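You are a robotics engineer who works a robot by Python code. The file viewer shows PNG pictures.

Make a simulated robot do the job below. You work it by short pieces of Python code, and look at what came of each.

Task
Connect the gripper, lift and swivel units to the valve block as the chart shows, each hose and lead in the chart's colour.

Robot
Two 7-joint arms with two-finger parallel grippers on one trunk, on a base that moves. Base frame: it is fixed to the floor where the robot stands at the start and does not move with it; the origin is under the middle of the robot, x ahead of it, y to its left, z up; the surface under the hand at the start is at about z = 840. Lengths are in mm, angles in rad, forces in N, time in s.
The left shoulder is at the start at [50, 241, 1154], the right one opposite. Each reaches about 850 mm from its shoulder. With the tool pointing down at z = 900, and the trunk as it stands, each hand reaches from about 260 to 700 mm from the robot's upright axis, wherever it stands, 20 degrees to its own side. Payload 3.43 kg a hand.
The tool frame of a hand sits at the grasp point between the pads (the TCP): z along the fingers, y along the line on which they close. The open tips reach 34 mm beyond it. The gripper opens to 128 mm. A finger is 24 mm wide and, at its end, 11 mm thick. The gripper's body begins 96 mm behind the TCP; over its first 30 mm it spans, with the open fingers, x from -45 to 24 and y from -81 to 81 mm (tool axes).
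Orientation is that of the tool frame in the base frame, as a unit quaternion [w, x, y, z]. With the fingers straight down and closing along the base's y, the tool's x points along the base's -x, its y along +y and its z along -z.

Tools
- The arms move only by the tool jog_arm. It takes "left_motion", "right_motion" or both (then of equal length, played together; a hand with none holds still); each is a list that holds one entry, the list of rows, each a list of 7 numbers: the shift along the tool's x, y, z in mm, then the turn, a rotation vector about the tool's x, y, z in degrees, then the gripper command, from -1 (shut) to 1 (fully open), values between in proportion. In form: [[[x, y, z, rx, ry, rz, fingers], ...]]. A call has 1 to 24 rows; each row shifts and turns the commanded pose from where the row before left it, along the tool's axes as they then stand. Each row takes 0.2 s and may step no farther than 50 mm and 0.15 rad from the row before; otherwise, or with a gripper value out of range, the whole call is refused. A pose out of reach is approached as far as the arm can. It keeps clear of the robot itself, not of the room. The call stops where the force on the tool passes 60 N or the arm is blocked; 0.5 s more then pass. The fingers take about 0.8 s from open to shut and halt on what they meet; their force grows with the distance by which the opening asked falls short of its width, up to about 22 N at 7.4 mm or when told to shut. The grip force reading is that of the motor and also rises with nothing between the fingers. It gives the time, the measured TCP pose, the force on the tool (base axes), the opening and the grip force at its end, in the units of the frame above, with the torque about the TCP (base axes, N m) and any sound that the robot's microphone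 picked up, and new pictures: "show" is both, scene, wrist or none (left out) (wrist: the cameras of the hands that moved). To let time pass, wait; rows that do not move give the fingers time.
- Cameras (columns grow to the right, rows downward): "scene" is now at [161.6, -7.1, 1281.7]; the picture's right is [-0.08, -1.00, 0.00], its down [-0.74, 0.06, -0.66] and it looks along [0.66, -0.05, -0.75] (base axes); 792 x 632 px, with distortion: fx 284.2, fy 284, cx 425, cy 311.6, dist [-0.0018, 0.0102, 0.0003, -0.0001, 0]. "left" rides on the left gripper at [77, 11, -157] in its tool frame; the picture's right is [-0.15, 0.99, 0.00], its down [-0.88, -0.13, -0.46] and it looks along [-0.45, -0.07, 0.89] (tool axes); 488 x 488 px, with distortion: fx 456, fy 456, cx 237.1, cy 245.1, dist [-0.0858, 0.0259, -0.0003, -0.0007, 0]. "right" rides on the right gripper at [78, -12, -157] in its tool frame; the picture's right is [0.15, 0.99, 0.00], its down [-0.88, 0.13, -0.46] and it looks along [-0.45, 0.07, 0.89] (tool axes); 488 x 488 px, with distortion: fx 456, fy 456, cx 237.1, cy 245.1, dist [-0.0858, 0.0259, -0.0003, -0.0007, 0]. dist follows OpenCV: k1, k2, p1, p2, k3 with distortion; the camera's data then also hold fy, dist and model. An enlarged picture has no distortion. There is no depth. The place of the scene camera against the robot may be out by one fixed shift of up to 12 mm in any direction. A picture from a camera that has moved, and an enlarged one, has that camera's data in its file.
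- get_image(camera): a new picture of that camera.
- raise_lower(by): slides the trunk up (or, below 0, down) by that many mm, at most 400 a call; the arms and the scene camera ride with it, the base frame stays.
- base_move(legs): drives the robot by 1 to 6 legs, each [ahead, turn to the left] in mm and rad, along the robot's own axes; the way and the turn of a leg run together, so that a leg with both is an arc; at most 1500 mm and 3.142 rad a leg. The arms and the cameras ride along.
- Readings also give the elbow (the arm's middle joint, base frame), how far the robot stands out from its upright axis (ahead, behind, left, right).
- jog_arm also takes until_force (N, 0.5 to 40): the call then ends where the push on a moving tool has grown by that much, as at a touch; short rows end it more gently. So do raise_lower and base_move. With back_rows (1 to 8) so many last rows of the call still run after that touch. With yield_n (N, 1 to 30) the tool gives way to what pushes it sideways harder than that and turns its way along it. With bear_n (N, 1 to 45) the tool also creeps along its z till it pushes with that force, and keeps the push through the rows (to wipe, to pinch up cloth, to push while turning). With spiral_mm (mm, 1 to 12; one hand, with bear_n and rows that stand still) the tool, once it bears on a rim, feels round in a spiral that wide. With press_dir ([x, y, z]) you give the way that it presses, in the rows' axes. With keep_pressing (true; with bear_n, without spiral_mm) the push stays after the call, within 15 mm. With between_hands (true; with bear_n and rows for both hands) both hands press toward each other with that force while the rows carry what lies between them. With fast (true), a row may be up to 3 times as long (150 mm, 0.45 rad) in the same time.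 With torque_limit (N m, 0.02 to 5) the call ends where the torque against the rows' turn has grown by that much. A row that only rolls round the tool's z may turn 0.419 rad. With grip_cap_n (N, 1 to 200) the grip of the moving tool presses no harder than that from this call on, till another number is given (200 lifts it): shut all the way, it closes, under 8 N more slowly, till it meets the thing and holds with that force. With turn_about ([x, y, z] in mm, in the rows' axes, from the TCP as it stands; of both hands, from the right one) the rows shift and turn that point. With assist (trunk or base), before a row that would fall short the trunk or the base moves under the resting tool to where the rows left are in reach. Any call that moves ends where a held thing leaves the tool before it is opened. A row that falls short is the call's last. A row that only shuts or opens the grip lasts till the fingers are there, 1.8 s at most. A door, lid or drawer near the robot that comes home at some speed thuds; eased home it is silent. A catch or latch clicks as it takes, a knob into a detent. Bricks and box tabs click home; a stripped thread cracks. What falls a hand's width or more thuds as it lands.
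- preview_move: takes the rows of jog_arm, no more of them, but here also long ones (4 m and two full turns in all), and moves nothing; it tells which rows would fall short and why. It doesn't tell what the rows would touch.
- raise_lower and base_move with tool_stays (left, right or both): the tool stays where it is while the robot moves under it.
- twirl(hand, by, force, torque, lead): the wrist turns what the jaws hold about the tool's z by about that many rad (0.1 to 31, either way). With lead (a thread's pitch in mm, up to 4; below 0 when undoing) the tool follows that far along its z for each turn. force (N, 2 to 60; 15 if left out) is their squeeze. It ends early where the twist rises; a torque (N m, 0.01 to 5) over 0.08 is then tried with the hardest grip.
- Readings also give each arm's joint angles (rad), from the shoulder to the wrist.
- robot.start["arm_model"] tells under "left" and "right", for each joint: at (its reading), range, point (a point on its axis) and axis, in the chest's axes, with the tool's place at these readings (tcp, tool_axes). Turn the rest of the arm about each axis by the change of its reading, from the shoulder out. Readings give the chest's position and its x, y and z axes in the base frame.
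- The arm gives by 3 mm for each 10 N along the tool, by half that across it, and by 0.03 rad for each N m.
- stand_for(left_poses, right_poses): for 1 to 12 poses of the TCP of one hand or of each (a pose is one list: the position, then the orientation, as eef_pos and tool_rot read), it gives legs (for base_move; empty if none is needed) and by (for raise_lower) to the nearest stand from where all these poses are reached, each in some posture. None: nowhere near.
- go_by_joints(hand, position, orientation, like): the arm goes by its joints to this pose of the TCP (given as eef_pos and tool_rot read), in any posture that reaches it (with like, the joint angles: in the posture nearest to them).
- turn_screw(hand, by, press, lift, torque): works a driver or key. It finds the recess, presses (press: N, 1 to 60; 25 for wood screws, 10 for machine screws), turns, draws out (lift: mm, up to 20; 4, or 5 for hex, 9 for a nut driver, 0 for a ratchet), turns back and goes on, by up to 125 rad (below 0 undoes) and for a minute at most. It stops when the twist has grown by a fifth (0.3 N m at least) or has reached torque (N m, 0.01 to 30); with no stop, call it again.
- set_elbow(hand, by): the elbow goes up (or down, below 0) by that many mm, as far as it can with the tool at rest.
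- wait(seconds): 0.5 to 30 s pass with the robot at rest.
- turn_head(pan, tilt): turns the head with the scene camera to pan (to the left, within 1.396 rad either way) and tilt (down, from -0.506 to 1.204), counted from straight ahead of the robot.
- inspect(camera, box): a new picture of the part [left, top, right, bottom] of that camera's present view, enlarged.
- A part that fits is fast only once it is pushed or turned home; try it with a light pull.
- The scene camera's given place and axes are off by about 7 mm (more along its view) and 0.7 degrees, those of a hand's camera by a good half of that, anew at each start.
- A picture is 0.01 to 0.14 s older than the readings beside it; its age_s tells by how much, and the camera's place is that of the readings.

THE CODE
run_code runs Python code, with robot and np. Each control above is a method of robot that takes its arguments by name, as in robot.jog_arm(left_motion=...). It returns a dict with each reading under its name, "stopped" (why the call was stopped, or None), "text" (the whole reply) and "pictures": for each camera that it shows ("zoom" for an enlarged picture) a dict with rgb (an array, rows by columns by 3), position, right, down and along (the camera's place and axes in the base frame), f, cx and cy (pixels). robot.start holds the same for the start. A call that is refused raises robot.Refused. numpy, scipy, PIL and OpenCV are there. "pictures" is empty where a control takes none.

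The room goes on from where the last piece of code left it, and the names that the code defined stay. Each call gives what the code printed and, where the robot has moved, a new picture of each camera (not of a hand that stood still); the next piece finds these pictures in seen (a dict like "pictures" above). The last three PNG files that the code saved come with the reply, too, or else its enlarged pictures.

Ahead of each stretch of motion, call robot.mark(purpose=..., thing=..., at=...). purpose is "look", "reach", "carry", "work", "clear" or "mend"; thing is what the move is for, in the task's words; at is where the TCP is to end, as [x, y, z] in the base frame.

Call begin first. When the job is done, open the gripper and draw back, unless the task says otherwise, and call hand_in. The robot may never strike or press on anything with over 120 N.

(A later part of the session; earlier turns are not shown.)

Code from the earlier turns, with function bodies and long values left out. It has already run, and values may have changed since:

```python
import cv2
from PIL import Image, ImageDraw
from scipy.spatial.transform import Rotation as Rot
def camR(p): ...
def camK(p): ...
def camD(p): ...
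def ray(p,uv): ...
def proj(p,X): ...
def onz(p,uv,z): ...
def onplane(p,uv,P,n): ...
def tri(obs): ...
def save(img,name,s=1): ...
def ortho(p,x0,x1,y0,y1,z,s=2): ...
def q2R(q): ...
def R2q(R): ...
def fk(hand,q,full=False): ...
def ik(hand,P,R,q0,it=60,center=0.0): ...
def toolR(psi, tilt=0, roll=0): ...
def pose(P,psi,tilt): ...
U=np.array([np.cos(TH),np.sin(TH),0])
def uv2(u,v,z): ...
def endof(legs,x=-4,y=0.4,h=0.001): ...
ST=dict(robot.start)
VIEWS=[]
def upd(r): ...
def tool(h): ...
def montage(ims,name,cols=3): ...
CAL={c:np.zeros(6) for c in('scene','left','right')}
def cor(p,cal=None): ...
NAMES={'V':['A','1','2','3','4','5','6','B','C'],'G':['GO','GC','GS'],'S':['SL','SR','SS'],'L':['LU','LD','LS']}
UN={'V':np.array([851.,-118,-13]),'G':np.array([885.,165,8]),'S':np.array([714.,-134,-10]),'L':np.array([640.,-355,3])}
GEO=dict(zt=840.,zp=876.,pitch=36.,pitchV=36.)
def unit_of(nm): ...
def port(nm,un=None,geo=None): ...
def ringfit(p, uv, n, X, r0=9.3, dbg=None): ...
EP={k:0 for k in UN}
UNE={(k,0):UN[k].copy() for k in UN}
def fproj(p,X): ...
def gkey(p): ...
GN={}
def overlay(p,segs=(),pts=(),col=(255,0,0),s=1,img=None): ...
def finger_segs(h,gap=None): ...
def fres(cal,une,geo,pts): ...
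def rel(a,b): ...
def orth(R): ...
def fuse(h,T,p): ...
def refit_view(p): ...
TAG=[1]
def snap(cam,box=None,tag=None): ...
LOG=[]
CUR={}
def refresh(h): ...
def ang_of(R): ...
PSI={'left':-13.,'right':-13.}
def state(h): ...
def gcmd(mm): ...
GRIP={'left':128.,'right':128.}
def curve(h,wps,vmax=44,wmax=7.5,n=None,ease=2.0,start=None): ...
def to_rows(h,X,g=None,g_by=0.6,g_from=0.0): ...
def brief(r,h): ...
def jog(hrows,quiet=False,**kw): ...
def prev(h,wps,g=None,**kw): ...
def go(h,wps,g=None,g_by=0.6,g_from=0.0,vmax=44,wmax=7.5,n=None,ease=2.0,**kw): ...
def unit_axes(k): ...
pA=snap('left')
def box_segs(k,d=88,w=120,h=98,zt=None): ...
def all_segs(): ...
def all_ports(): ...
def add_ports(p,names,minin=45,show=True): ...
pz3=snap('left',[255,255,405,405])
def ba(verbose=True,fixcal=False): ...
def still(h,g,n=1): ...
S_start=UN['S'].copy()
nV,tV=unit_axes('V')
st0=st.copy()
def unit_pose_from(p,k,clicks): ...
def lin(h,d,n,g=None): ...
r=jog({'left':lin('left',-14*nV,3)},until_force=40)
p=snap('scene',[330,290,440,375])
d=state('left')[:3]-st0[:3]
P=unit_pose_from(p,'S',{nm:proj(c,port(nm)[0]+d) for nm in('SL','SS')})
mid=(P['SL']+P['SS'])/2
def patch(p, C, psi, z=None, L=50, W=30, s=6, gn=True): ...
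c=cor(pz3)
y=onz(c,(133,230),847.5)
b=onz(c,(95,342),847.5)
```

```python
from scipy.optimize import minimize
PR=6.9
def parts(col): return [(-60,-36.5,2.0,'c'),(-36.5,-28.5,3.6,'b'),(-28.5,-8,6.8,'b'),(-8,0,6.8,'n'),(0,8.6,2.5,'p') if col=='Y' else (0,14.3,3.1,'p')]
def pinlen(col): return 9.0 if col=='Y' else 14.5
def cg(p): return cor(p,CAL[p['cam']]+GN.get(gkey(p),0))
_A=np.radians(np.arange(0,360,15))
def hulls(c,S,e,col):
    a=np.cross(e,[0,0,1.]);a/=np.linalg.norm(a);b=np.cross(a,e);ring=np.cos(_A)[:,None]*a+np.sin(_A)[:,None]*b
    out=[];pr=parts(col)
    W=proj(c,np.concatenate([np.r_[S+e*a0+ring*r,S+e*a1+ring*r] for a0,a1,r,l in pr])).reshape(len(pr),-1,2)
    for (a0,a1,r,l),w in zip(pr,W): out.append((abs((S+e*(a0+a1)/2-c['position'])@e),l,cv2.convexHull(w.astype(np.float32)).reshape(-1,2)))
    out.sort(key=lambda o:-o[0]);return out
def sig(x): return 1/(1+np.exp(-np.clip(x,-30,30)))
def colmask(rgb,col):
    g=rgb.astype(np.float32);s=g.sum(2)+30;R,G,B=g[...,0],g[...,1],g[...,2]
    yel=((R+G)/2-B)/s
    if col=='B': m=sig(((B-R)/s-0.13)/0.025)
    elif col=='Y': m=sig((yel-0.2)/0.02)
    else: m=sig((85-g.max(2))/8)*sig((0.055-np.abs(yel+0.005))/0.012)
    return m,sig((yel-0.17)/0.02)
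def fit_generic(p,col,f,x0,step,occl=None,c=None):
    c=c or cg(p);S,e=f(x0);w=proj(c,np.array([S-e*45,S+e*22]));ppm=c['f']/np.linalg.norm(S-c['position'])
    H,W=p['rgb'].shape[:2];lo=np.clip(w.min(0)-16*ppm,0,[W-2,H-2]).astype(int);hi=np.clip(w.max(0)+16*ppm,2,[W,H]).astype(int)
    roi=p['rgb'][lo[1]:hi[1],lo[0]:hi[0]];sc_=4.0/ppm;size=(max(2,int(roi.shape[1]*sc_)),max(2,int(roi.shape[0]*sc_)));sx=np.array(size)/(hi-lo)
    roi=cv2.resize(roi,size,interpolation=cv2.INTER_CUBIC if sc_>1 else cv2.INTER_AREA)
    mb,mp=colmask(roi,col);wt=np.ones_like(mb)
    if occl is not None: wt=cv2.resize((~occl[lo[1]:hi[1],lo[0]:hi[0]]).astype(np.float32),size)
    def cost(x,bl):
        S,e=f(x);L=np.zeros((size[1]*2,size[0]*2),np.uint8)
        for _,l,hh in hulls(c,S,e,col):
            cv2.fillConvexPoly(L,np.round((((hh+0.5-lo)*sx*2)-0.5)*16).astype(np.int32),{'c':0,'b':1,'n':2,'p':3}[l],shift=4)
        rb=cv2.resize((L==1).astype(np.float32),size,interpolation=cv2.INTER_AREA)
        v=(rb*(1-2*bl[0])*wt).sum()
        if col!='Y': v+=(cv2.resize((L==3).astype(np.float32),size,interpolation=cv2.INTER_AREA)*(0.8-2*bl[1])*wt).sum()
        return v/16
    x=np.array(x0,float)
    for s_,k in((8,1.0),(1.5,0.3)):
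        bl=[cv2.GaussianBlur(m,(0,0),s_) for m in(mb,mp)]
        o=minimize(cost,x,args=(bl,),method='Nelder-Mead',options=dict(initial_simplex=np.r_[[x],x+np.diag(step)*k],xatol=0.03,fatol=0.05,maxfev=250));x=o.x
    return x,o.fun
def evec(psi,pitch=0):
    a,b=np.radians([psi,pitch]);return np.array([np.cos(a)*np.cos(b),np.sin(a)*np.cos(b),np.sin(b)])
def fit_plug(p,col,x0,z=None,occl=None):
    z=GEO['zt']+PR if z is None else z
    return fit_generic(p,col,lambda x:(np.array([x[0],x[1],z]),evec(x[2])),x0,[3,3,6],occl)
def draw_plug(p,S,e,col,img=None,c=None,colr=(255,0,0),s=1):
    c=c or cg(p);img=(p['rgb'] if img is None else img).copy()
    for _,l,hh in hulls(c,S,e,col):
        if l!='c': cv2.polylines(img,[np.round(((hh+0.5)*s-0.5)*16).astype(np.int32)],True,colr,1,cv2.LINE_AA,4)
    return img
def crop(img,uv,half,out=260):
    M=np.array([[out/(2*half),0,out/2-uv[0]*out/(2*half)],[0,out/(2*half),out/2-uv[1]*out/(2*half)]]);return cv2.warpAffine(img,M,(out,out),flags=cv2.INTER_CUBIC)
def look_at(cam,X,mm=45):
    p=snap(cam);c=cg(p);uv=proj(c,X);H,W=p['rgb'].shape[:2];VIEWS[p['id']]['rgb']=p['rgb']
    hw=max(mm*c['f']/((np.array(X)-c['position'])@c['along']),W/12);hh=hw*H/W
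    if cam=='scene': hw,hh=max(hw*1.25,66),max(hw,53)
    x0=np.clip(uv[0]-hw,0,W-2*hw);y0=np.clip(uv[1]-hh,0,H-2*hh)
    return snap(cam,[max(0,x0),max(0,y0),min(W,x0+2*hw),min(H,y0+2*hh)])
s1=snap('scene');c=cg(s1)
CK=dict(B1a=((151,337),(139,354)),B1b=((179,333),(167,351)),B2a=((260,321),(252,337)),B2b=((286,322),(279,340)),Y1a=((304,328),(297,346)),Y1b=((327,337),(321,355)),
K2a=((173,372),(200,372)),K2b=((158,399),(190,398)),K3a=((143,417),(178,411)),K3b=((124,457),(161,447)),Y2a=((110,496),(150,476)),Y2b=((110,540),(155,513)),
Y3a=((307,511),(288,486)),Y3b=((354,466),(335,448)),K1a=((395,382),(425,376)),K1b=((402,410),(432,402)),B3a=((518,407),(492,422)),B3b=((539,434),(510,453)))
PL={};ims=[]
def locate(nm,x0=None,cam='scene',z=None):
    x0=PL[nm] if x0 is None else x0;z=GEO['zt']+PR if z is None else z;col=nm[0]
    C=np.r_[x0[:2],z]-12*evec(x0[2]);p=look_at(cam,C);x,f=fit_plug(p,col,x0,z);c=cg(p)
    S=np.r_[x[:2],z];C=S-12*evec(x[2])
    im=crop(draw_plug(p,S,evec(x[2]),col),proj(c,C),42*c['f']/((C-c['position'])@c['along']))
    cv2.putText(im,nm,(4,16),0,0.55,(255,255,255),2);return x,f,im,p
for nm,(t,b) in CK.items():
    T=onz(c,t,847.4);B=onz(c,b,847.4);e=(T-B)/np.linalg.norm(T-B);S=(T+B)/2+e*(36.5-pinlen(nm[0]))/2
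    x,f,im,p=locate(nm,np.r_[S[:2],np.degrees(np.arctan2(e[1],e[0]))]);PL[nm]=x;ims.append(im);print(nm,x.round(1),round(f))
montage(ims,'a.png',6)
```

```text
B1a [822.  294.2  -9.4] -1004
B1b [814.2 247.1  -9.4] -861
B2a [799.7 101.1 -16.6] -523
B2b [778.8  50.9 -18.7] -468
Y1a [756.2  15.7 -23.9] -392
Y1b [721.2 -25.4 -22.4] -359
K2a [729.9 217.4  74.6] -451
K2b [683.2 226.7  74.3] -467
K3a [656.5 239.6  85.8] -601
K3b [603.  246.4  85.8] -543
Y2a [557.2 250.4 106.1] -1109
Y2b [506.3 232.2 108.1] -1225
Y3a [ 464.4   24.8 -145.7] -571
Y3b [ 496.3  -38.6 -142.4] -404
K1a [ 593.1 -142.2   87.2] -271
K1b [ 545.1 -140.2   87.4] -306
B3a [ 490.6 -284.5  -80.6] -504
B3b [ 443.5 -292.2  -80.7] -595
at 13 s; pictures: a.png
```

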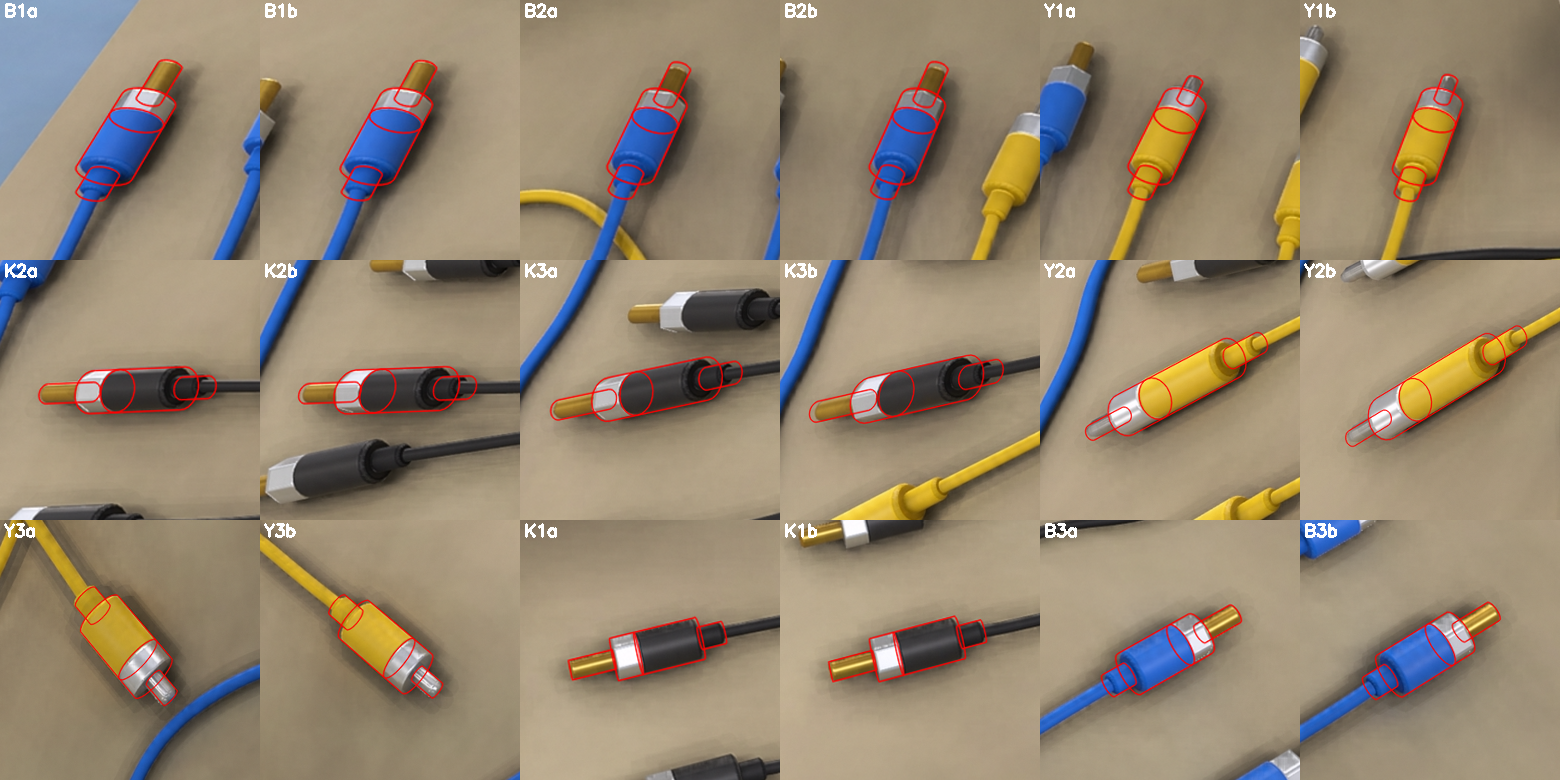

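```python
TILT=15.;GA=17.0;DZ=3.1
def tcp_for(S,psi,pitch=0,ga=GA,dz=DZ,tilt=TILT):
    R=toolR(psi,tilt);return np.r_[np.array(S)-evec(psi,pitch)*ga-R[:,2]*(34-dz),psi,tilt,0]
robot.mark(purpose='clear',thing='swivel unit',at=[708,-142,1030])
rows=lin('left',6*nV,1,g=97)+still('left',106,2)+lin('left',[0,0,20],1,g=106)+lin('left',[0,0,70],2,g=106)+lin('left',[0,0,28],1,g=106)
r=jog({'left':rows})
p=snap('scene',[330,285,450,380]);add_ports(p,['SL','SR','SS'],show=True)
p2=snap('scene',[280,240,460,383]);add_ports(p2,NAMES['V'])
p3=snap('scene',[165,225,297,330]);add_ports(p3,NAMES['G']);p3=snap('scene',[440,250,572,355]);add_ports(p3,NAMES['L'])
ba()
print('swivel moved',np.linalg.norm(UN['S'][:2]-UNE[('S',0)][:2]))
x,f,im,_=locate('K1a');print(x);PL['K1a']=x
G=tcp_for(np.r_[x[:2],GEO['zt']+PR],x[2]);print(G)
wl=[np.r_[G[:2]+[20,0],1045,G[3:]],G+[0,0,120,0,0,0],G+[0,0,45,0,0,0]]
XL=curve('left',wl,n=12);XR=curve('right',[np.r_[480,-480,1190,-40,5],np.r_[375,-535,1040,-65,15]],n=12)
print(robot.preview_move(left_motion=[to_rows('left',XL,28)],right_motion=[to_rows('right',XR,28)])['text'])
print(np.round(to_rows('right',XR,28),1));print(XL.round(0))
save(im,'a.png')
```

```text
left t 14.9 stop: None state [ 705.8 -142.9 1030.    78.5    0.4   -0.2] F [1.2, 0.6, 0.7]  gap 105.7 0.2 q [ 2.01  0.16 -1.88  1.27 -1.09  1.5  -0.51] chest z 1153.8
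    ["left joints allow a turn about the tool's z of: [2.443, -3.84]"]
62 scene [('SL', [0.24, -1.58], np.float64(9.52), 90, np.True_), ('SR', [0.2, -1.52], np.float64(9.49), 90, np.True_), ('SS', [0.02, -1.44], np.float64(9.49), 90, np.True_)]
63 scene [('A', [0.32, -0.36], np.float64(9.41), 90, np.True_), ('1', [0.24, -0.36], np.float64(9.48), 90, np.True_), ('2', [0.15, -0.35], np.float64(9.49), 90, np.True_), ('3', [0.23, -0.37], np.float64(9.48), 90, np.True_), ('4', [0.36, -0.2], np.float64(9.3), 19, np.False_), ('5', [1.89, 0.39], np.float64(9.57), 21, np.False_), ('6', [0.18, -0.24], np.float64(9.53), 34, np.False_), ('B', [0.12, -0.31], np.float64(9.4), 90, np.True_), ('C', [0.07, -0.29], np.float64(9.42), 90, np.True_)]
64 scene [('GO', [0.32, -0.37], np.float64(9.51), 90, np.True_), ('GC', [0.39, -0.39], np.float64(9.46), 90, np.True_), ('GS', [0.27, -0.4], np.float64(9.46), 90, np.True_)]
65 scene [('LU', [-0.21, -0.52], np.float64(9.5), 90, np.True_), ('LD', [-0.14, -0.55], np.float64(9.45), 90, np.True_), ('LS', [-0.21, -0.54], np.float64(9.45), 90, np.True_)]
cost 38.5 425
scene [10.593  1.752 -2.512 -0.182 -0.067 -0.429] [0.977 1.011 1.382 0.081 0.088 0.087]
left [-0.804 -2.581 -3.483  0.008 -0.075  0.153] [0.451 0.443 1.347 0.084 0.107 0.087]
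right [-6.515 -1.581  4.041  0.072  0.088 -0.484] [0.444 0.5   1.362 0.105 0.106 0.09 ]
('V', 0) [ 844.139 -128.586  -13.824] [0.647 0.563 0.093]
('G', 0) [886.13  154.958   8.555] [0.81  0.716 0.182]
('S', 0) [ 708.776 -144.957  -11.324] [0.582 0.512 0.125]
('L', 0) [ 628.325 -363.312    2.889] [0.676 0.63  0.129]
('S', 1) [ 664.343 -133.484  -11.039] [0.594 0.537 0.228]
{'zt': (840.57, 1.46), 'zp': (879.09, 1.38), 'pitch': (36.01, 0.06), 'pitchV': (35.99, 0.05), 'fw': (11.68, 0.14), 'fb': (0.74, 0.4), 'fz': (33.62, 0.59)}
big: []
swivel moved 45.89039326286511
[ 593.54  -142.312   87.313]
[ 592.368 -167.282  877.317   87.313   15.       0.   ]
right hand would fall short: row 10, 11, 12 (row 10: joint 1, 6 at its end (1 is at the shoulder); short by 7.0 mm and 0.017 rad; another posture of the arm reaches the last pose; with assist the robot looks for a place from which the rows are in reach)
[[  5.1 -17.9   1.6   0.   -0.4   2.    0.8]
 [  9.5 -35.8   4.3   0.1  -0.8   4.1   0.6]
 [  7.8 -36.    6.1   0.1  -0.9   4.3   0.3]
 [  6.2 -35.9   8.2   0.2  -1.    4.5   0.1]
 [  4.8 -35.5  10.5   0.3  -1.2   4.6  -0.1]
 [  3.6 -34.8  13.1   0.4  -1.3   4.8  -0.3]
 [  2.9 -33.6  16.    0.5  -1.4   4.9  -0.5]
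 [  2.6 -32.1  18.9   0.7  -1.6   5.   -0.6]
 [  2.8 -30.1  21.9   0.8  -1.7   5.   -0.6]
 [  3.7 -27.9  24.5   1.   -1.8   5.   -0.6]
 [  5.2 -25.5  26.8   1.1  -1.9   4.9  -0.6]
 [  3.1 -11.9  14.1   0.6  -1.    2.4  -0.6]]
[[ 697. -145. 1031.   79.    2.   -0.]
 [ 679. -150. 1034.   81.    5.   -0.]
 [ 660. -155. 1035.   83.    7.   -0.]
 [ 641. -159. 1036.   84.   10.   -0.]
 [ 623. -164. 1034.   86.   13.   -0.]
 [ 606. -167. 1026.   87.   15.   -0.]
 [ 599. -167. 1009.   87.   15.    0.]
 [ 595. -167.  990.   87.   15.    0.]
 [ 594. -167.  970.   87.   15.    0.]
 [ 593. -167.  951.   87.   15.    0.]
 [ 592. -167.  932.   87.   15.    0.]
 [ 592. -167.  922.   87.   15.    0.]]
at 15 s; pictures: scene, left, a.png
```

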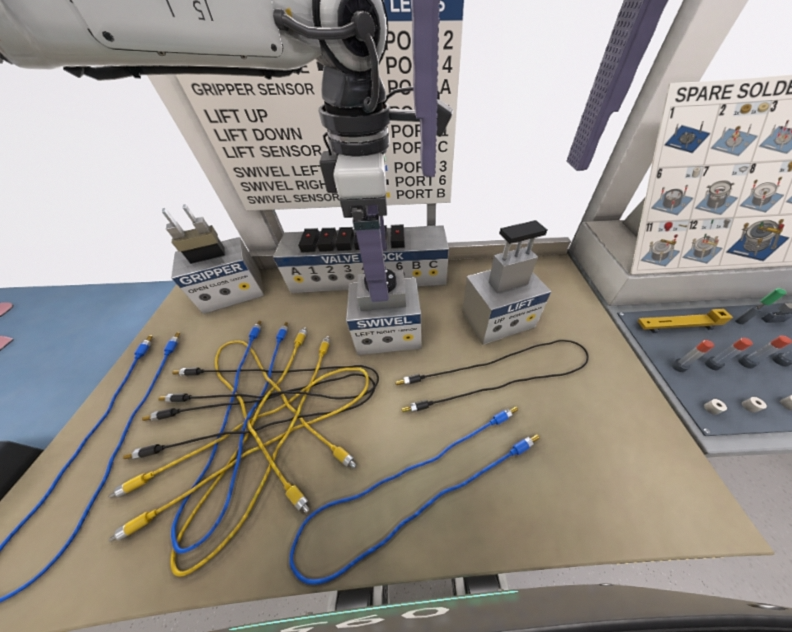

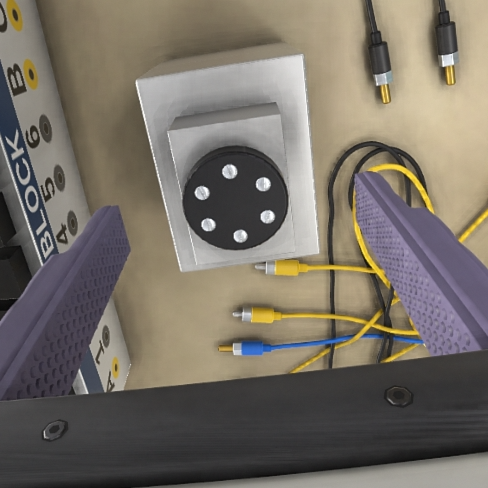

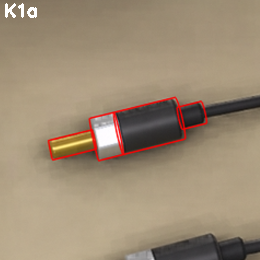

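```python
for wr in ([np.r_[500,-500,1180,-40,8],np.r_[430,-590,1060,-60,20]],[np.r_[520,-480,1160,-35,10],np.r_[450,-570,1080,-50,25]]):
    XR=curve('right',wr,n=12)
    print(robot.preview_move(left_motion=[to_rows('left',XL,28)],right_motion=[to_rows('right',XR,28)])['text'],np.abs(to_rows('right',XR,28)).max(0))
```

```text
every row is in reach [ 5.342 36.527 25.651  1.361  2.53   4.392  0.783]
every row is in reach [ 3.626 32.783 18.15   1.326  3.284  3.366  0.783]
at 15 s; pictures: scene
```

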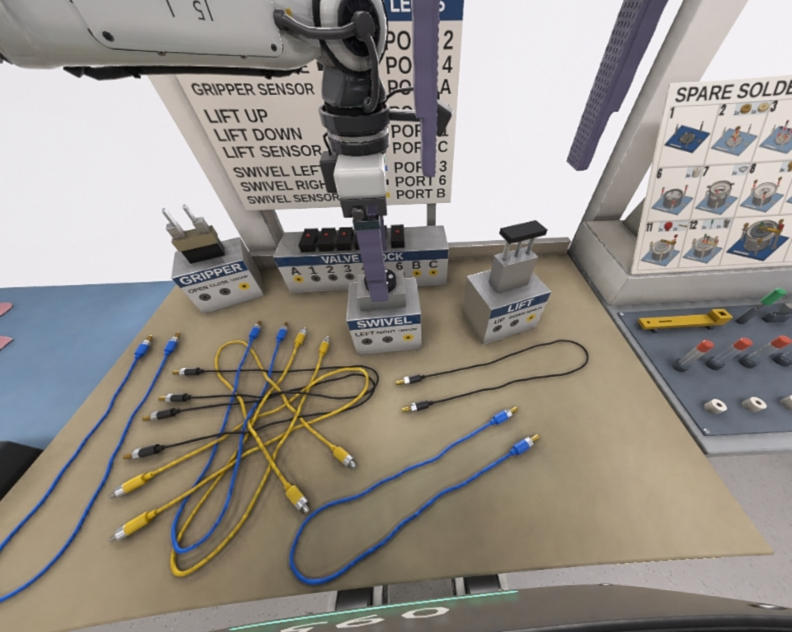

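```python
XR=curve('right',[np.r_[500,-500,1180,-40,8],np.r_[430,-590,1060,-60,20]],n=12)
robot.mark(purpose='reach',thing='black hose for LIFT DOWN',at=[float(v) for v in G[:3]])
PSI['left']=87;PSI['right']=-60
r=jog({'left':to_rows('left',XL,28,g_by=0.8,g_from=0.2),'right':to_rows('right',XR,28)})
x,f,im,p=locate('K1a',cam='left');print(x,PL['K1a'])
x2,f,im2,p2=locate('K1b',cam='left');print(x2,PL['K1b'])
montage([im,im2],'a.png')
```

```text
left t 17.9 stop: None state [ 592.6 -168.1  924.    87.5   15.     0.1] F [-0.1, -0.5, 0.6]  gap 27.7 0.0 q [ 1.95 -0.12 -2.02  1.44 -1.09  1.44 -0.01] chest z 1153.3
    ["left joints allow a turn about the tool's z of: [2.967, -1.92]", "right joints allow a turn about the tool's z of: [4.712, -1.047]"]
right t 17.9 stop: None state [ 430.4 -589.5 1060.8  -60.1   19.9   -0.1] F [0.2, 0.0, 0.0]  gap 28.5 0.1 q [ 2.35  1.65 -1.83  2.19 -1.66  1.95 -1.86] chest z 1153.3
    ["left joints allow a turn about the tool's z of: [2.967, -1.92]", "right joints allow a turn about the tool's z of: [4.712, -1.047]"]
[ 593.544 -142.772   87.763] [ 593.54  -142.312   87.313]
[ 545.456 -140.616   87.517] [ 545.083 -140.184   87.415]
at 18 s; pictures: scene, right, left, a.png
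```

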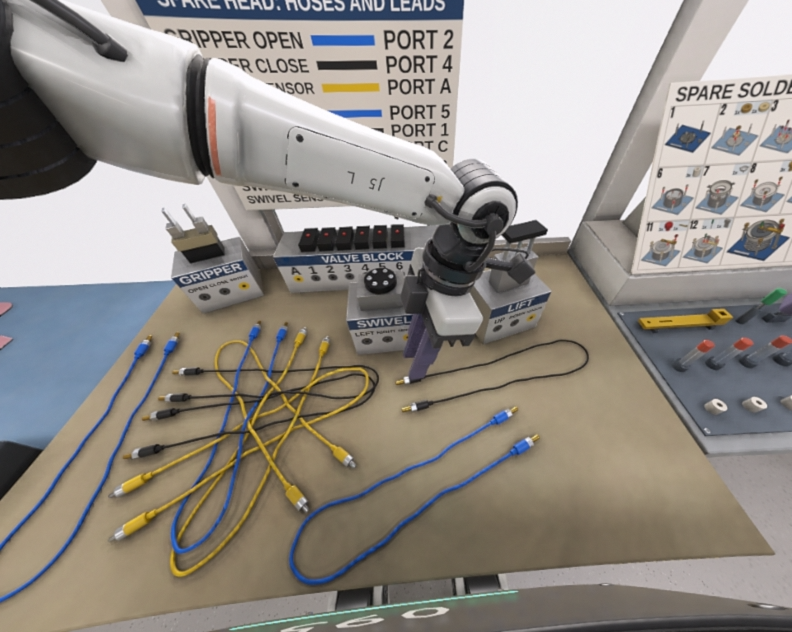

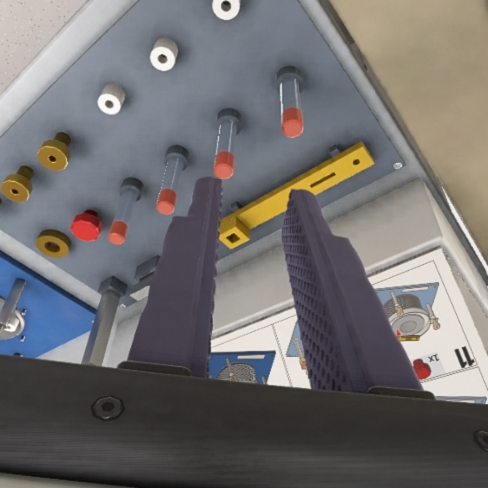

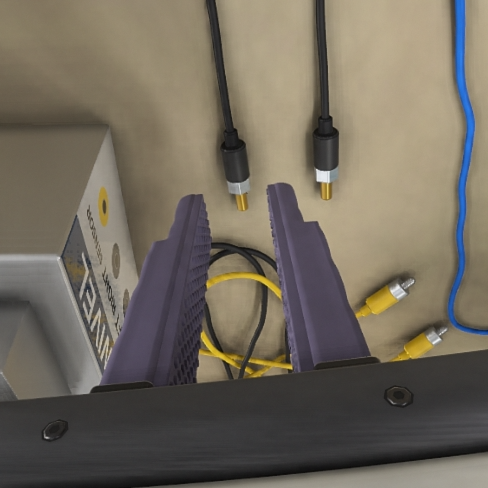

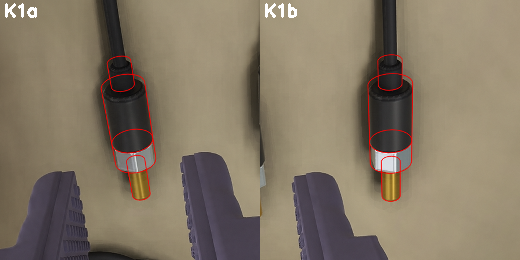

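```python
PL['K1a']=x
G=tcp_for(np.r_[x[:2],GEO['zt']+PR],x[2])
X=curve('left',[G],vmax=20)
r=jog({'left':to_rows('left',X,22,g_by=1.0)})
print(state('left')-G)
x,f,im,p=locate('K1a',cam='left');P,R=p['T'];print(x,R.T@(np.r_[x[:2],GEO['zt']+PR]-P))
ps=look_at('scene',np.r_[x[:2],850]);save(ps['rgb'],'b.png');save(draw_plug(p,np.r_[x[:2],GEO['zt']+PR],evec(x[2]),'K'),'a.png')
```

```text
left t 19.5 stop: None state [ 593.6 -168.8  876.2   87.5   14.7    0.2] F [-0.9, 0.3, 0.1]  gap 26.8 0.1 q [ 1.87 -0.14 -2.08  1.42 -1.15  1.36  0.  ] chest z 1153.3
    ["left joints allow a turn about the tool's z of: [2.967, -1.92]"]
[ 1.059 -1.091 -1.107 -0.311 -0.273  0.238]
[ 594.694 -144.107   87.659] [-16.639  -0.085  34.089]
at 20 s; pictures: scene, left, b.png, a.png
```

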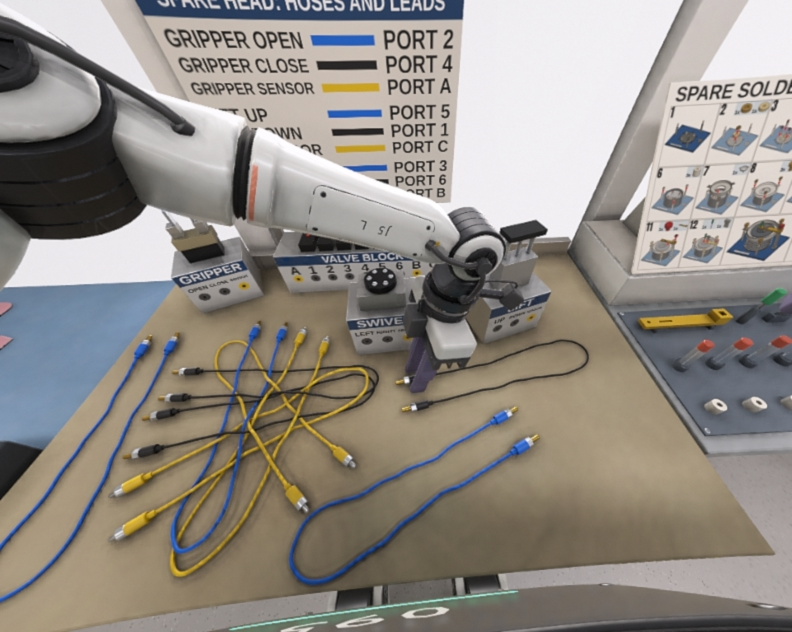

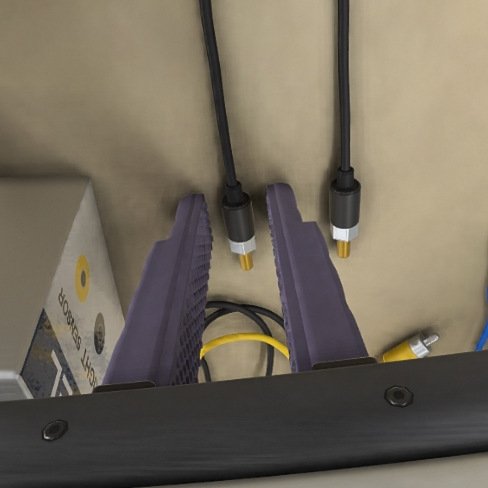

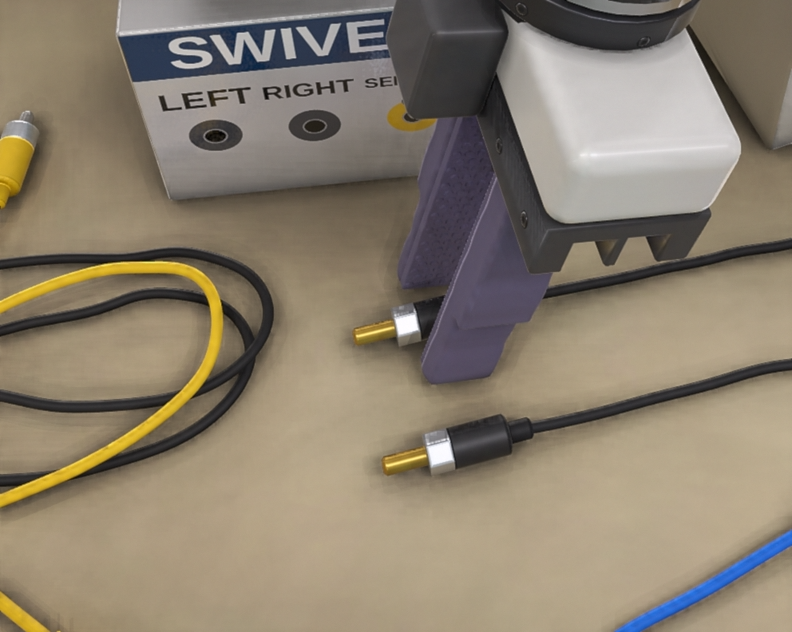

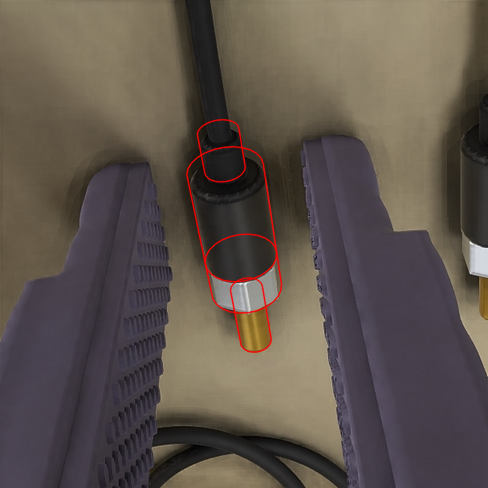

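```python
r=jog({'left':still('left',0,1)})
def finger_mask(p,h,c=None,grow=0.0):
    c=c or cg(p);P,R=CUR[h] if p['cam']!=h else p['T'];g=ST[h+'_finger_gap']/2;M=np.zeros(p['rgb'].shape[:2],np.uint8)
    for s in(1,-1):
        B=np.array([[x,s*y,z] for x in(-12,12) for y in(g+0.5-grow,g+14) for z in(-90,34)])
        cv2.fillConvexPoly(M,cv2.convexHull(proj(c,P+B@R.T).astype(np.int32)),1)
    return M>0
x,f,im,p=locate('K1a',cam='left');P,R=p['T'];print(x,R.T@(np.r_[x[:2],GEO['zt']+PR]-P))
pg=snap('left',[197,170,297,290]);save(pg['rgb'],'b.png');save(draw_plug(p,np.r_[x[:2],GEO['zt']+PR],evec(x[2]),'K'),'a.png')
```

```text
left t 20.1 stop: None state [ 593.8 -168.8  876.2   87.4   14.7    0.2] F [-0.2, -0.3, 0.8] [-0.13, -0.17, 0.28] gap 12.5 22.3 q [ 1.87 -0.14 -2.08  1.42 -1.15  1.36  0.  ] chest z 1153.3
    ["left joints allow a turn about the tool's z of: [2.967, -1.92]"]
[ 597.778 -142.882  104.377] [-17.935  -2.94   34.331]
at 20 s; pictures: scene, left, b.png, a.png
```

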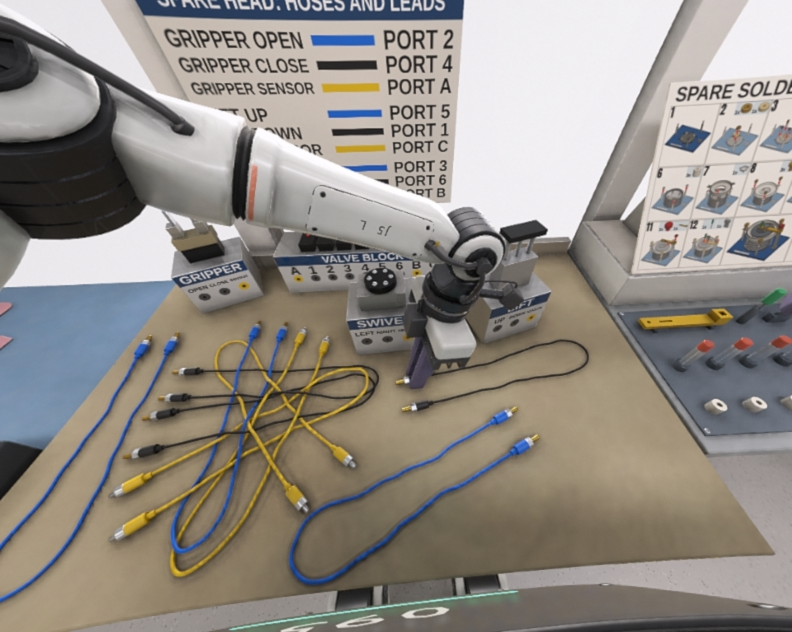

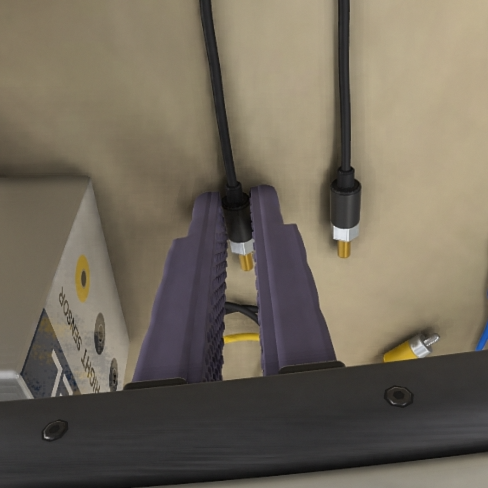

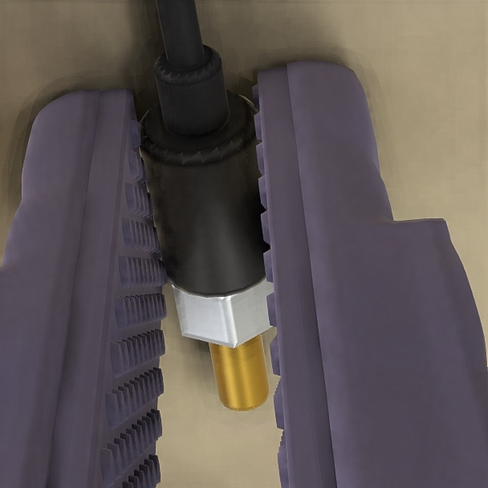

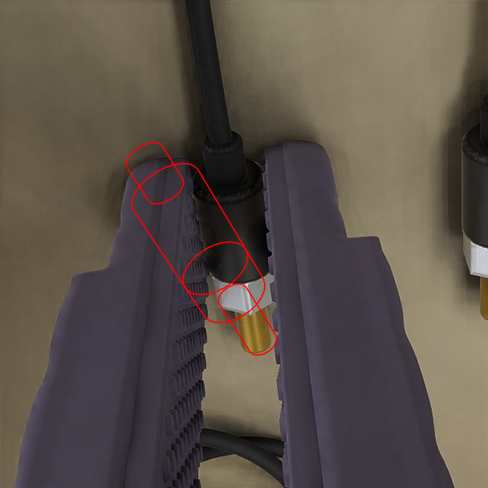

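```python
def parts(col):
    return [([(-60,2.0),(-36,2.0)],'c'),([(-36.2,2.7),(-35.4,3.5),(-28,3.5)],'b'),([(-28.3,5.6),(-27.0,6.8),(-8,6.8)],'b'),([(-8,6.8),(0,6.8)],'n'),
            ([(0,2.5),(7.5,2.5),(9,1.4)],'p') if col=='Y' else ([(0,3.0),(13.7,3.0),(14.5,2.3)],'p')]
def hulls(c,S,e,col):
    a=np.cross(e,[0,0,1.]);a/=np.linalg.norm(a);b=np.cross(a,e);ring=np.cos(_A)[:,None]*a+np.sin(_A)[:,None]*b
    out=[];pr=parts(col);W=proj(c,np.concatenate([S+e*a0+ring*r for rs,l in pr for a0,r in rs]));i=0
    for rs,l in pr:
        w=W[i:i+len(rs)*len(_A)];i+=len(w)
        out.append((abs((S+e*(rs[0][0]+rs[-1][0])/2-c['position'])@e),l,cv2.convexHull(w.astype(np.float32)).reshape(-1,2)))
    out.sort(key=lambda o:-o[0]);return out
def colmask(rgb,col):
    g=cv2.GaussianBlur(rgb.astype(np.float32),(0,0),0.7);s=g.sum(2)+30;R,G,B=g[...,0],g[...,1],g[...,2]
    yel=((R+G)/2-B)/s
    if col=='B': m=sig(((B-R)/s-0.14)/0.025)
    elif col=='Y': m=sig((yel-0.2)/0.02)
    else: m=sig((90-g.max(2))/8)*sig((0.055-yel)/0.01)*sig((0.03-(B-G)/s)/0.007)
    return m,sig((yel-0.17)/0.02)
HOLD={}
def held(h,T=None,H=None):
    P,R=T or CUR[h];H=H or HOLD[h];return P+R@H['S'],R@H['e']
def hold_from(H0,x):
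    e0=H0['e0'];Gp=H0['S0']-e0*H0['ga'];Rr=Rot.from_rotvec([0,np.radians(x[2]),0]).as_matrix();e=Rr@e0
    return dict(H0,S=Gp+e*(H0['ga']+x[0])+[0,x[1],0],e=e,x=np.array(x))
def hbox(h): return [197,170,297,290] if h=='left' else [184,165,284,285]
def fit_hold(h,free_pitch=True,p=None):
    p=p or snap(h,hbox(h));H0=HOLD[h];c=cor(p);T=p['T'];col=H0['col'];oc=finger_mask(p,h,c,0.3)
    if free_pitch: x,f=fit_generic(p,col,lambda x:held(h,T,hold_from(H0,x)),H0['x'],[1.5,0.7,3],oc,c)
    else:
        x,f=fit_generic(p,col,lambda x:held(h,T,hold_from(H0,np.r_[x,H0['x'][2]])),H0['x'][:2],[1.5,0.7],oc,c);x=np.r_[x,H0['x'][2]]
    H=hold_from(H0,x);return H,draw_plug(p,*held(h,T,H),col,c=c),p
def start_hold(h,col,S,z=None):
    P,R=CUR[h];e=-R[:,0].copy();e[2]=0;e/=np.linalg.norm(e);e0=R.T@e;e0[1]=0;S0=R.T@(np.array(S)-P);S0[1]=0
    HOLD[h]=hold_from(dict(col=col,S0=S0,e0=e0/np.linalg.norm(e0),ga=S0[0]/e0[0]),[0,0,0])
start_hold('left','K',[594.69,-144.1,GEO['zt']+PR])
H,im,p=fit_hold('left',False);print(H);H2,im2,p=fit_hold('left',True);print(H2['x'])
HOLD['left']=H;HOLD['left']['ref']=p
montage([im,im2],'a.png')
```

```text
{'col': 'K', 'S0': array([-16.621,   0.   ,  33.998]), 'e0': array([-0.967,  0.   ,  0.253]), 'ga': np.float64(17.180632670995163), 'S': array([-17.1  ,   0.055,  34.123]), 'e': array([-0.967,  0.   ,  0.253]), 'x': array([0.495, 0.055, 0.   ])}
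[ 0.292 -0.005 -1.451]
at 20 s; pictures: a.png
```

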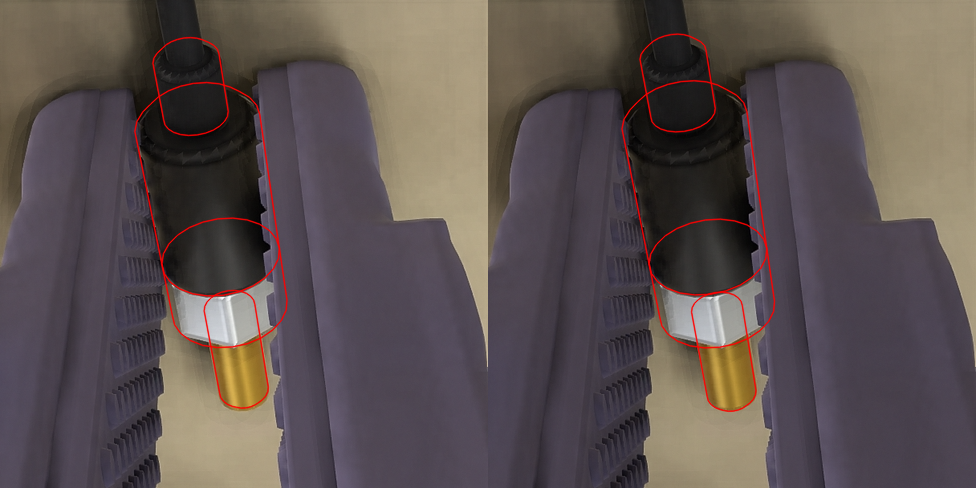

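```python
def parts(col):
    return [([(-60,2.0),(-35,2.0)],'c'),([(-35.6,2.7),(-34.8,3.5),(-27,3.5)],'b'),([(-27.8,5.5),(-26.5,6.8),(-8,6.8)],'b'),([(-8,6.8),(0,6.8)],'n'),
            ([(0,2.5),(7.5,2.5),(9,1.4)],'p') if col=='Y' else ([(0,3.0),(13.9,3.0),(14.7,2.3)],'p')]
def pinlen(col): return 9.0 if col=='Y' else 14.7
def pose_at_port(h,nm,delta,dt=0,dz=0):
    X,n=port(nm);H=HOLD[h];psi=UN[unit_of(nm)][2];tilt=np.degrees(np.arctan2(H['e'][2],-H['e'][0]));R=toolR(psi,tilt)
    tip=X-n*delta+np.array([-n[1],n[0],0])*dt+[0,0,dz]
    return np.r_[tip-R@(H['S']+H['e']*pinlen(H['col'])),psi,tilt,0]
def off(w,d,dpsi=0): 
    w=np.array(w,float);w[:3]+=d;w[3]+=dpsi;return w
T=pose_at_port('left','LD',7);n=port('LD')[1];st=state('left')
wp=[off(st,[-5,-5,85]),np.r_[530,-290,965,35,T[4],0],off(T,-n*55+[0,0,15]),T]
pv=prev('left',wp,vmax=34)
pv2=prev('left',wp+[off(T,n*26)],vmax=34)
if 'every row' in pv['text'] and 'every row' in pv2['text']:
    robot.mark(purpose='carry',thing='black hose to LIFT DOWN',at=[float(v) for v in T[:3]])
    r=go('left',wp,vmax=34);print(state('left')-T)
    H,im,p=fit_hold('left');print(H['x'],HOLD['left']['x'])
    ps=look_at('scene',port('LD')[0]-n*10)
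    save(overlay(cg(ps),pts=all_ports(),img=draw_plug(ps,*held('left'),'K')),'b.png');save(overlay(cor(p),pts=all_ports(),img=im),'a.png')
```

```text
15 rows: left hand would fall short: row 7, 8, 9, 10, 11, 12 (row 7: the arm would meet the robot's body; short by 8.0 mm and 0.07 rad; no clear posture reaches the last pose from here; it does with the tool turned by [-0.506, -0.017, -0.14] rad about the base axes; with assist the robot looks for a place from which the rows are in reach)
16 rows: left hand would fall short: row 7, 8, 9, 10, 11, 12, 13 (row 7: the arm would meet the robot's body; short by 7.0 mm and 0.052 rad; no clear posture reaches the last pose from here; it does with the tool turned by [-0.506, -0.017, -0.14] rad about the base axes; with assist the robot looks for a place from which the rows are in reach)
at 20 s; pictures: scene
```

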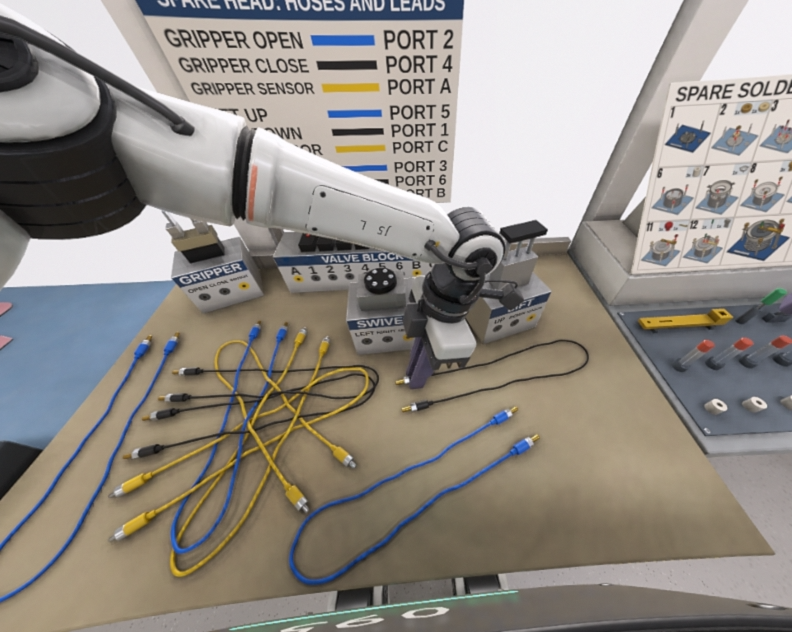

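```python
AX=np.array([212.,-53.5,0])
def rot_base(w,deg,shift=0):
    # the pose as the arm would see it after the base had turned by deg
    w=np.array(w,float);w[:3]=AX+Rot.from_euler('z',-deg,degrees=True).apply(w[:3]-AX)-U*shift;w[3]-=deg;return w
def reach(h,w,via=None):
    X=curve(h,([] if via is None else via)+[off(w,[0,0,60]),w],n=20)
    t=robot.preview_move(**{h+'_motion':[to_rows(h,X)]})['text']
    if 'every row' in t: return 'ok'
    import re;m=re.search(r'row ([\d, ]+) \(row \d+: ([^;]*);',t)
    return (m.group(1).split(', ')[0]+'-'+m.group(1).split(', ')[-1]+':'+m.group(2)[:26]) if m else t
def portpose(nm,delta=-18):
    X,n=port(nm);return tcp_for(X-n*(delta+14.7),UN[unit_of(nm)][2])
for deg in (0,-10,-15,-20,-25):
    out={}
    for nm in ['LD','B','6','4','SS','SR','SL','3','A','GS','GO']:
        out[nm]=reach('left',rot_base(portpose(nm),deg))
    out['LDpre']=reach('left',rot_base(portpose('LD',35),deg))
    for nm in ['Y1a','Y1b','B2a','B1a','K2a','K3b','K1b','Y2a','Y2b']:
        out[nm]=reach('left',rot_base(tcp_for(np.r_[PL[nm][:2],847.5],PL[nm][2]),deg))
    print(deg,{k:v for k,v in out.items() if v!='ok'})
```

```text
0 {'LD': '10-20:the arm would meet the rob', 'LDpre': '10-20:the arm would meet the rob', 'Y2b': '19-19:joint 4 at its end (1 is a'}
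-10 {'LDpre': '17-19:the arm would meet the rob', 'Y2b': '14-19:joint 4 at its end (1 is a'}
-15 {'K3b': '16-16:joint 4 at its end (1 is a', 'Y2a': '15-18:joint 4 at its end (1 is a', 'Y2b': '13-19:joint 4 at its end (1 is a'}
-20 {'K3b': '13-18:joint 4 at its end (1 is a', 'Y2a': '13-19:joint 4 at its end (1 is a', 'Y2b': '12-19:joint 4 at its end (1 is a'}
-25 {'K3b': '12-19:joint 4 at its end (1 is a', 'Y2a': '12-19:joint 4 at its end (1 is a', 'Y2b': '11-19:joint 4 at its end (1 is a'}
at 20 s; pictures: scene
```

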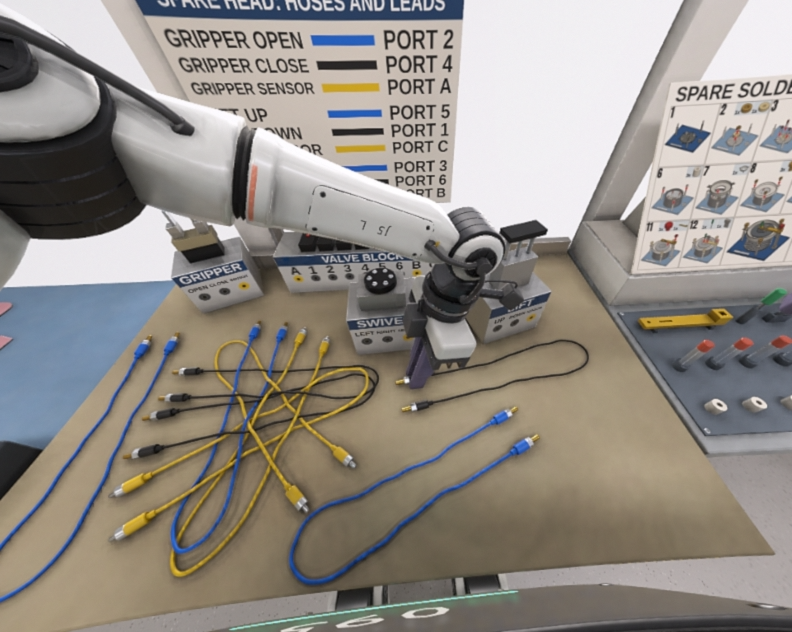

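```python
def P7(w): return [float(v) for v in w[:3]]+R2q(toolR(*w[3:]))
for ps_ in ([portpose('LD'),portpose('LD',35)],[portpose('LD'),portpose('LD',35),portpose('GO'),portpose('A'),portpose('B')],[portpose('LS'),portpose('LS',35),portpose('GO'),portpose('C')]):
    r=robot.stand_for(left_poses=[P7(w) for w in ps_]);print(r['legs'],r['by'],endof(r['legs'],209,-53,-0.227) if r['legs'] is not None else None)
print(ST['right_elbow'],ST['stands out'])
```

```text
[[0.0, 1.107], [-167.7, 0.0], [0.0, -1.368]] 0.0 (141, -155, np.float64(-15.0))
[[0.0, 0.785], [-106.1, 0.0], [0.0, -1.309]] 0.0 (141, -80, np.float64(-30.0))
[[0.0, 0.785], [-106.1, 0.0], [0.0, -1.309]] 0.0 (141, -80, np.float64(-30.0))
[135.1, -600.7, 1144.7] [473.0, 280.0, 299.0, 613.0]
at 20 s; pictures: scene
```

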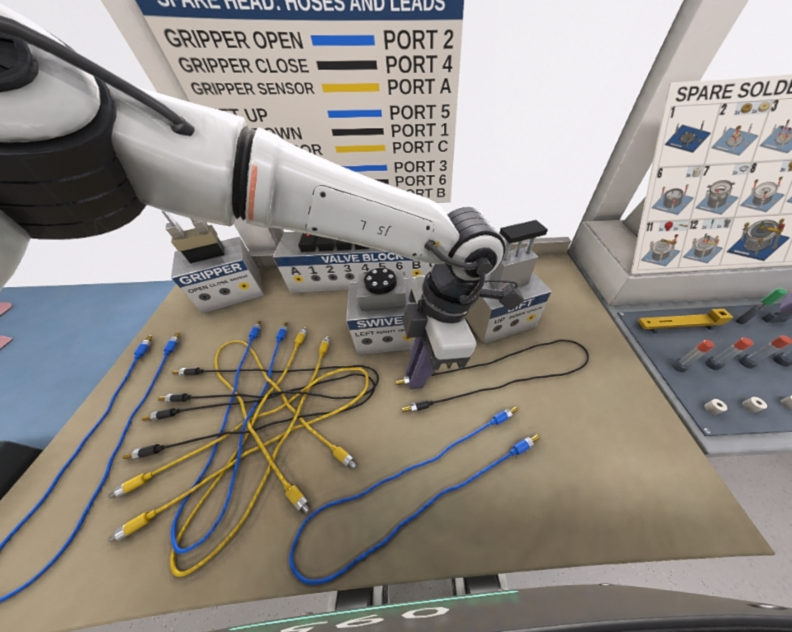

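```python
def after_leg(w,ahead,deg,h0=-13.):
    hm=np.radians(h0+deg/2);d=np.array([np.cos(hm),np.sin(hm),0])*ahead
    w=np.array(w,float);w[:3]=AX+Rot.from_euler('z',-deg,degrees=True).apply(w[:3]-AX-d);w[3]-=deg;return w
for ah,deg in ((-45,-15),(-60,-15),(-60,-18)):
    out={}
    for nm in ['LD','B','6','4','SS','SR','SL','3','A','GS','GO']:
        out[nm]=reach('left',after_leg(portpose(nm),ah,deg))
    out['LDpre']=reach('left',after_leg(portpose('LD',35),ah,deg))
    for nm in ['Y1a','Y1b','B2a','B1a','B1b','K2a','K3b','K1b','Y2a','Y2b']:
        out[nm]=reach('left',after_leg(tcp_for(np.r_[PL[nm][:2],847.5],PL[nm][2]),ah,deg))
    print(ah,deg,{k:v for k,v in out.items() if v!='ok'})
```

```text
-45 -15 {'Y2b': '15-18:joint 4 at its end (1 is a'}
-60 -15 {'Y2b': '17-17:joint 4 at its end (1 is a'}
-60 -18 {'Y2b': '15-18:joint 4 at its end (1 is a'}
at 20 s; pictures: scene
```

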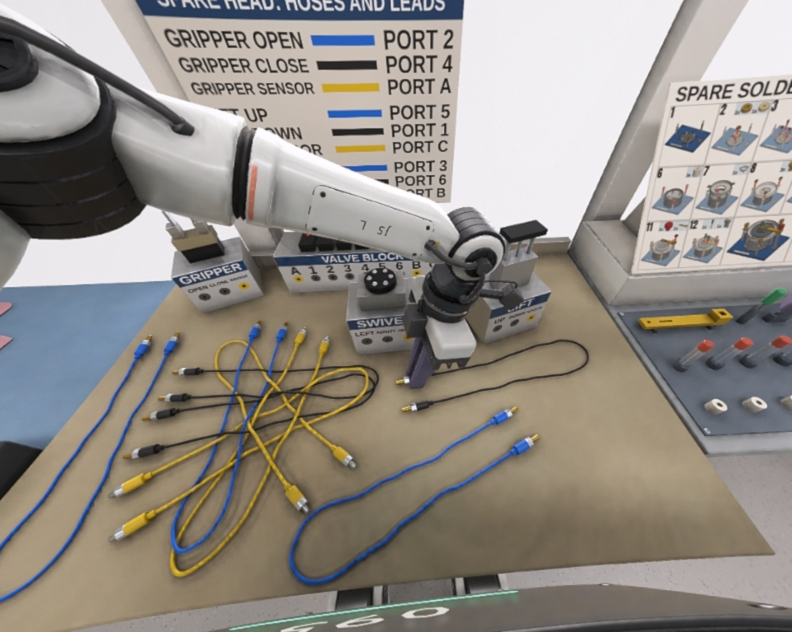

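```python
robot.mark(purpose='carry',thing='black hose to LIFT DOWN',at=[float(v) for v in T[:3]])
r=go('left',[off(state('left'),[-8,-18,62])],vmax=30)
r=upd(robot.base_move(legs=[[-60,-0.262]],tool_stays='left'));TAG[0]+=1
for h in('left','right'): refresh(h)
brief(r,'left');print(r['robot x, y, heading'],r['chest position'],r['chest axes'],state('right'))
H,im,p=fit_hold('left');print(H['x'],HOLD['left']['x']);save(im,'a.png')
st=state('left')
wp=[np.r_[548,-270,965,45,T[4],0],off(T,-n*55+[0,0,20]),T]
pv=prev('left',wp,vmax=34)
pv2=prev('left',wp+[off(T,n*26)],vmax=34)
```

```text
left t 21.4 stop: None state [ 584.4 -186.5  936.3   87.5   14.7    0.2] F [0.0, 0.1, 0.1]  gap 12.5 22.2 q [ 1.96 -0.16 -1.98  1.38 -1.08  1.48 -0.01] chest z 1153.3
    ["left joints allow a turn about the tool's z of: [2.967, -1.571]"]
left t 24.4 stop: None state [ 584.3 -186.7  935.9   87.2   14.7    0.1] F [1.0, -0.1, 0.1]  gap 12.5 21.8 q [ 1.97  0.12 -2.09  1.44 -1.08  1.46 -0.  ] chest z 1153.9
[155.3, -30.4, -0.492] [155.5, -32.3, 1153.9] [[0.8812, -0.4727, 0.0], [0.4727, 0.8812, 0.0001], [0.0, -0.0001, 1.0]] [ 227.509 -606.872 1060.775  -75.037   19.891   -0.034]
[ 0.467  0.101 -0.872] [0.495 0.055 0.   ]
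13 rows: every row is in reach
15 rows: every row is in reach
at 24 s; pictures: scene, right, left, a.png
```

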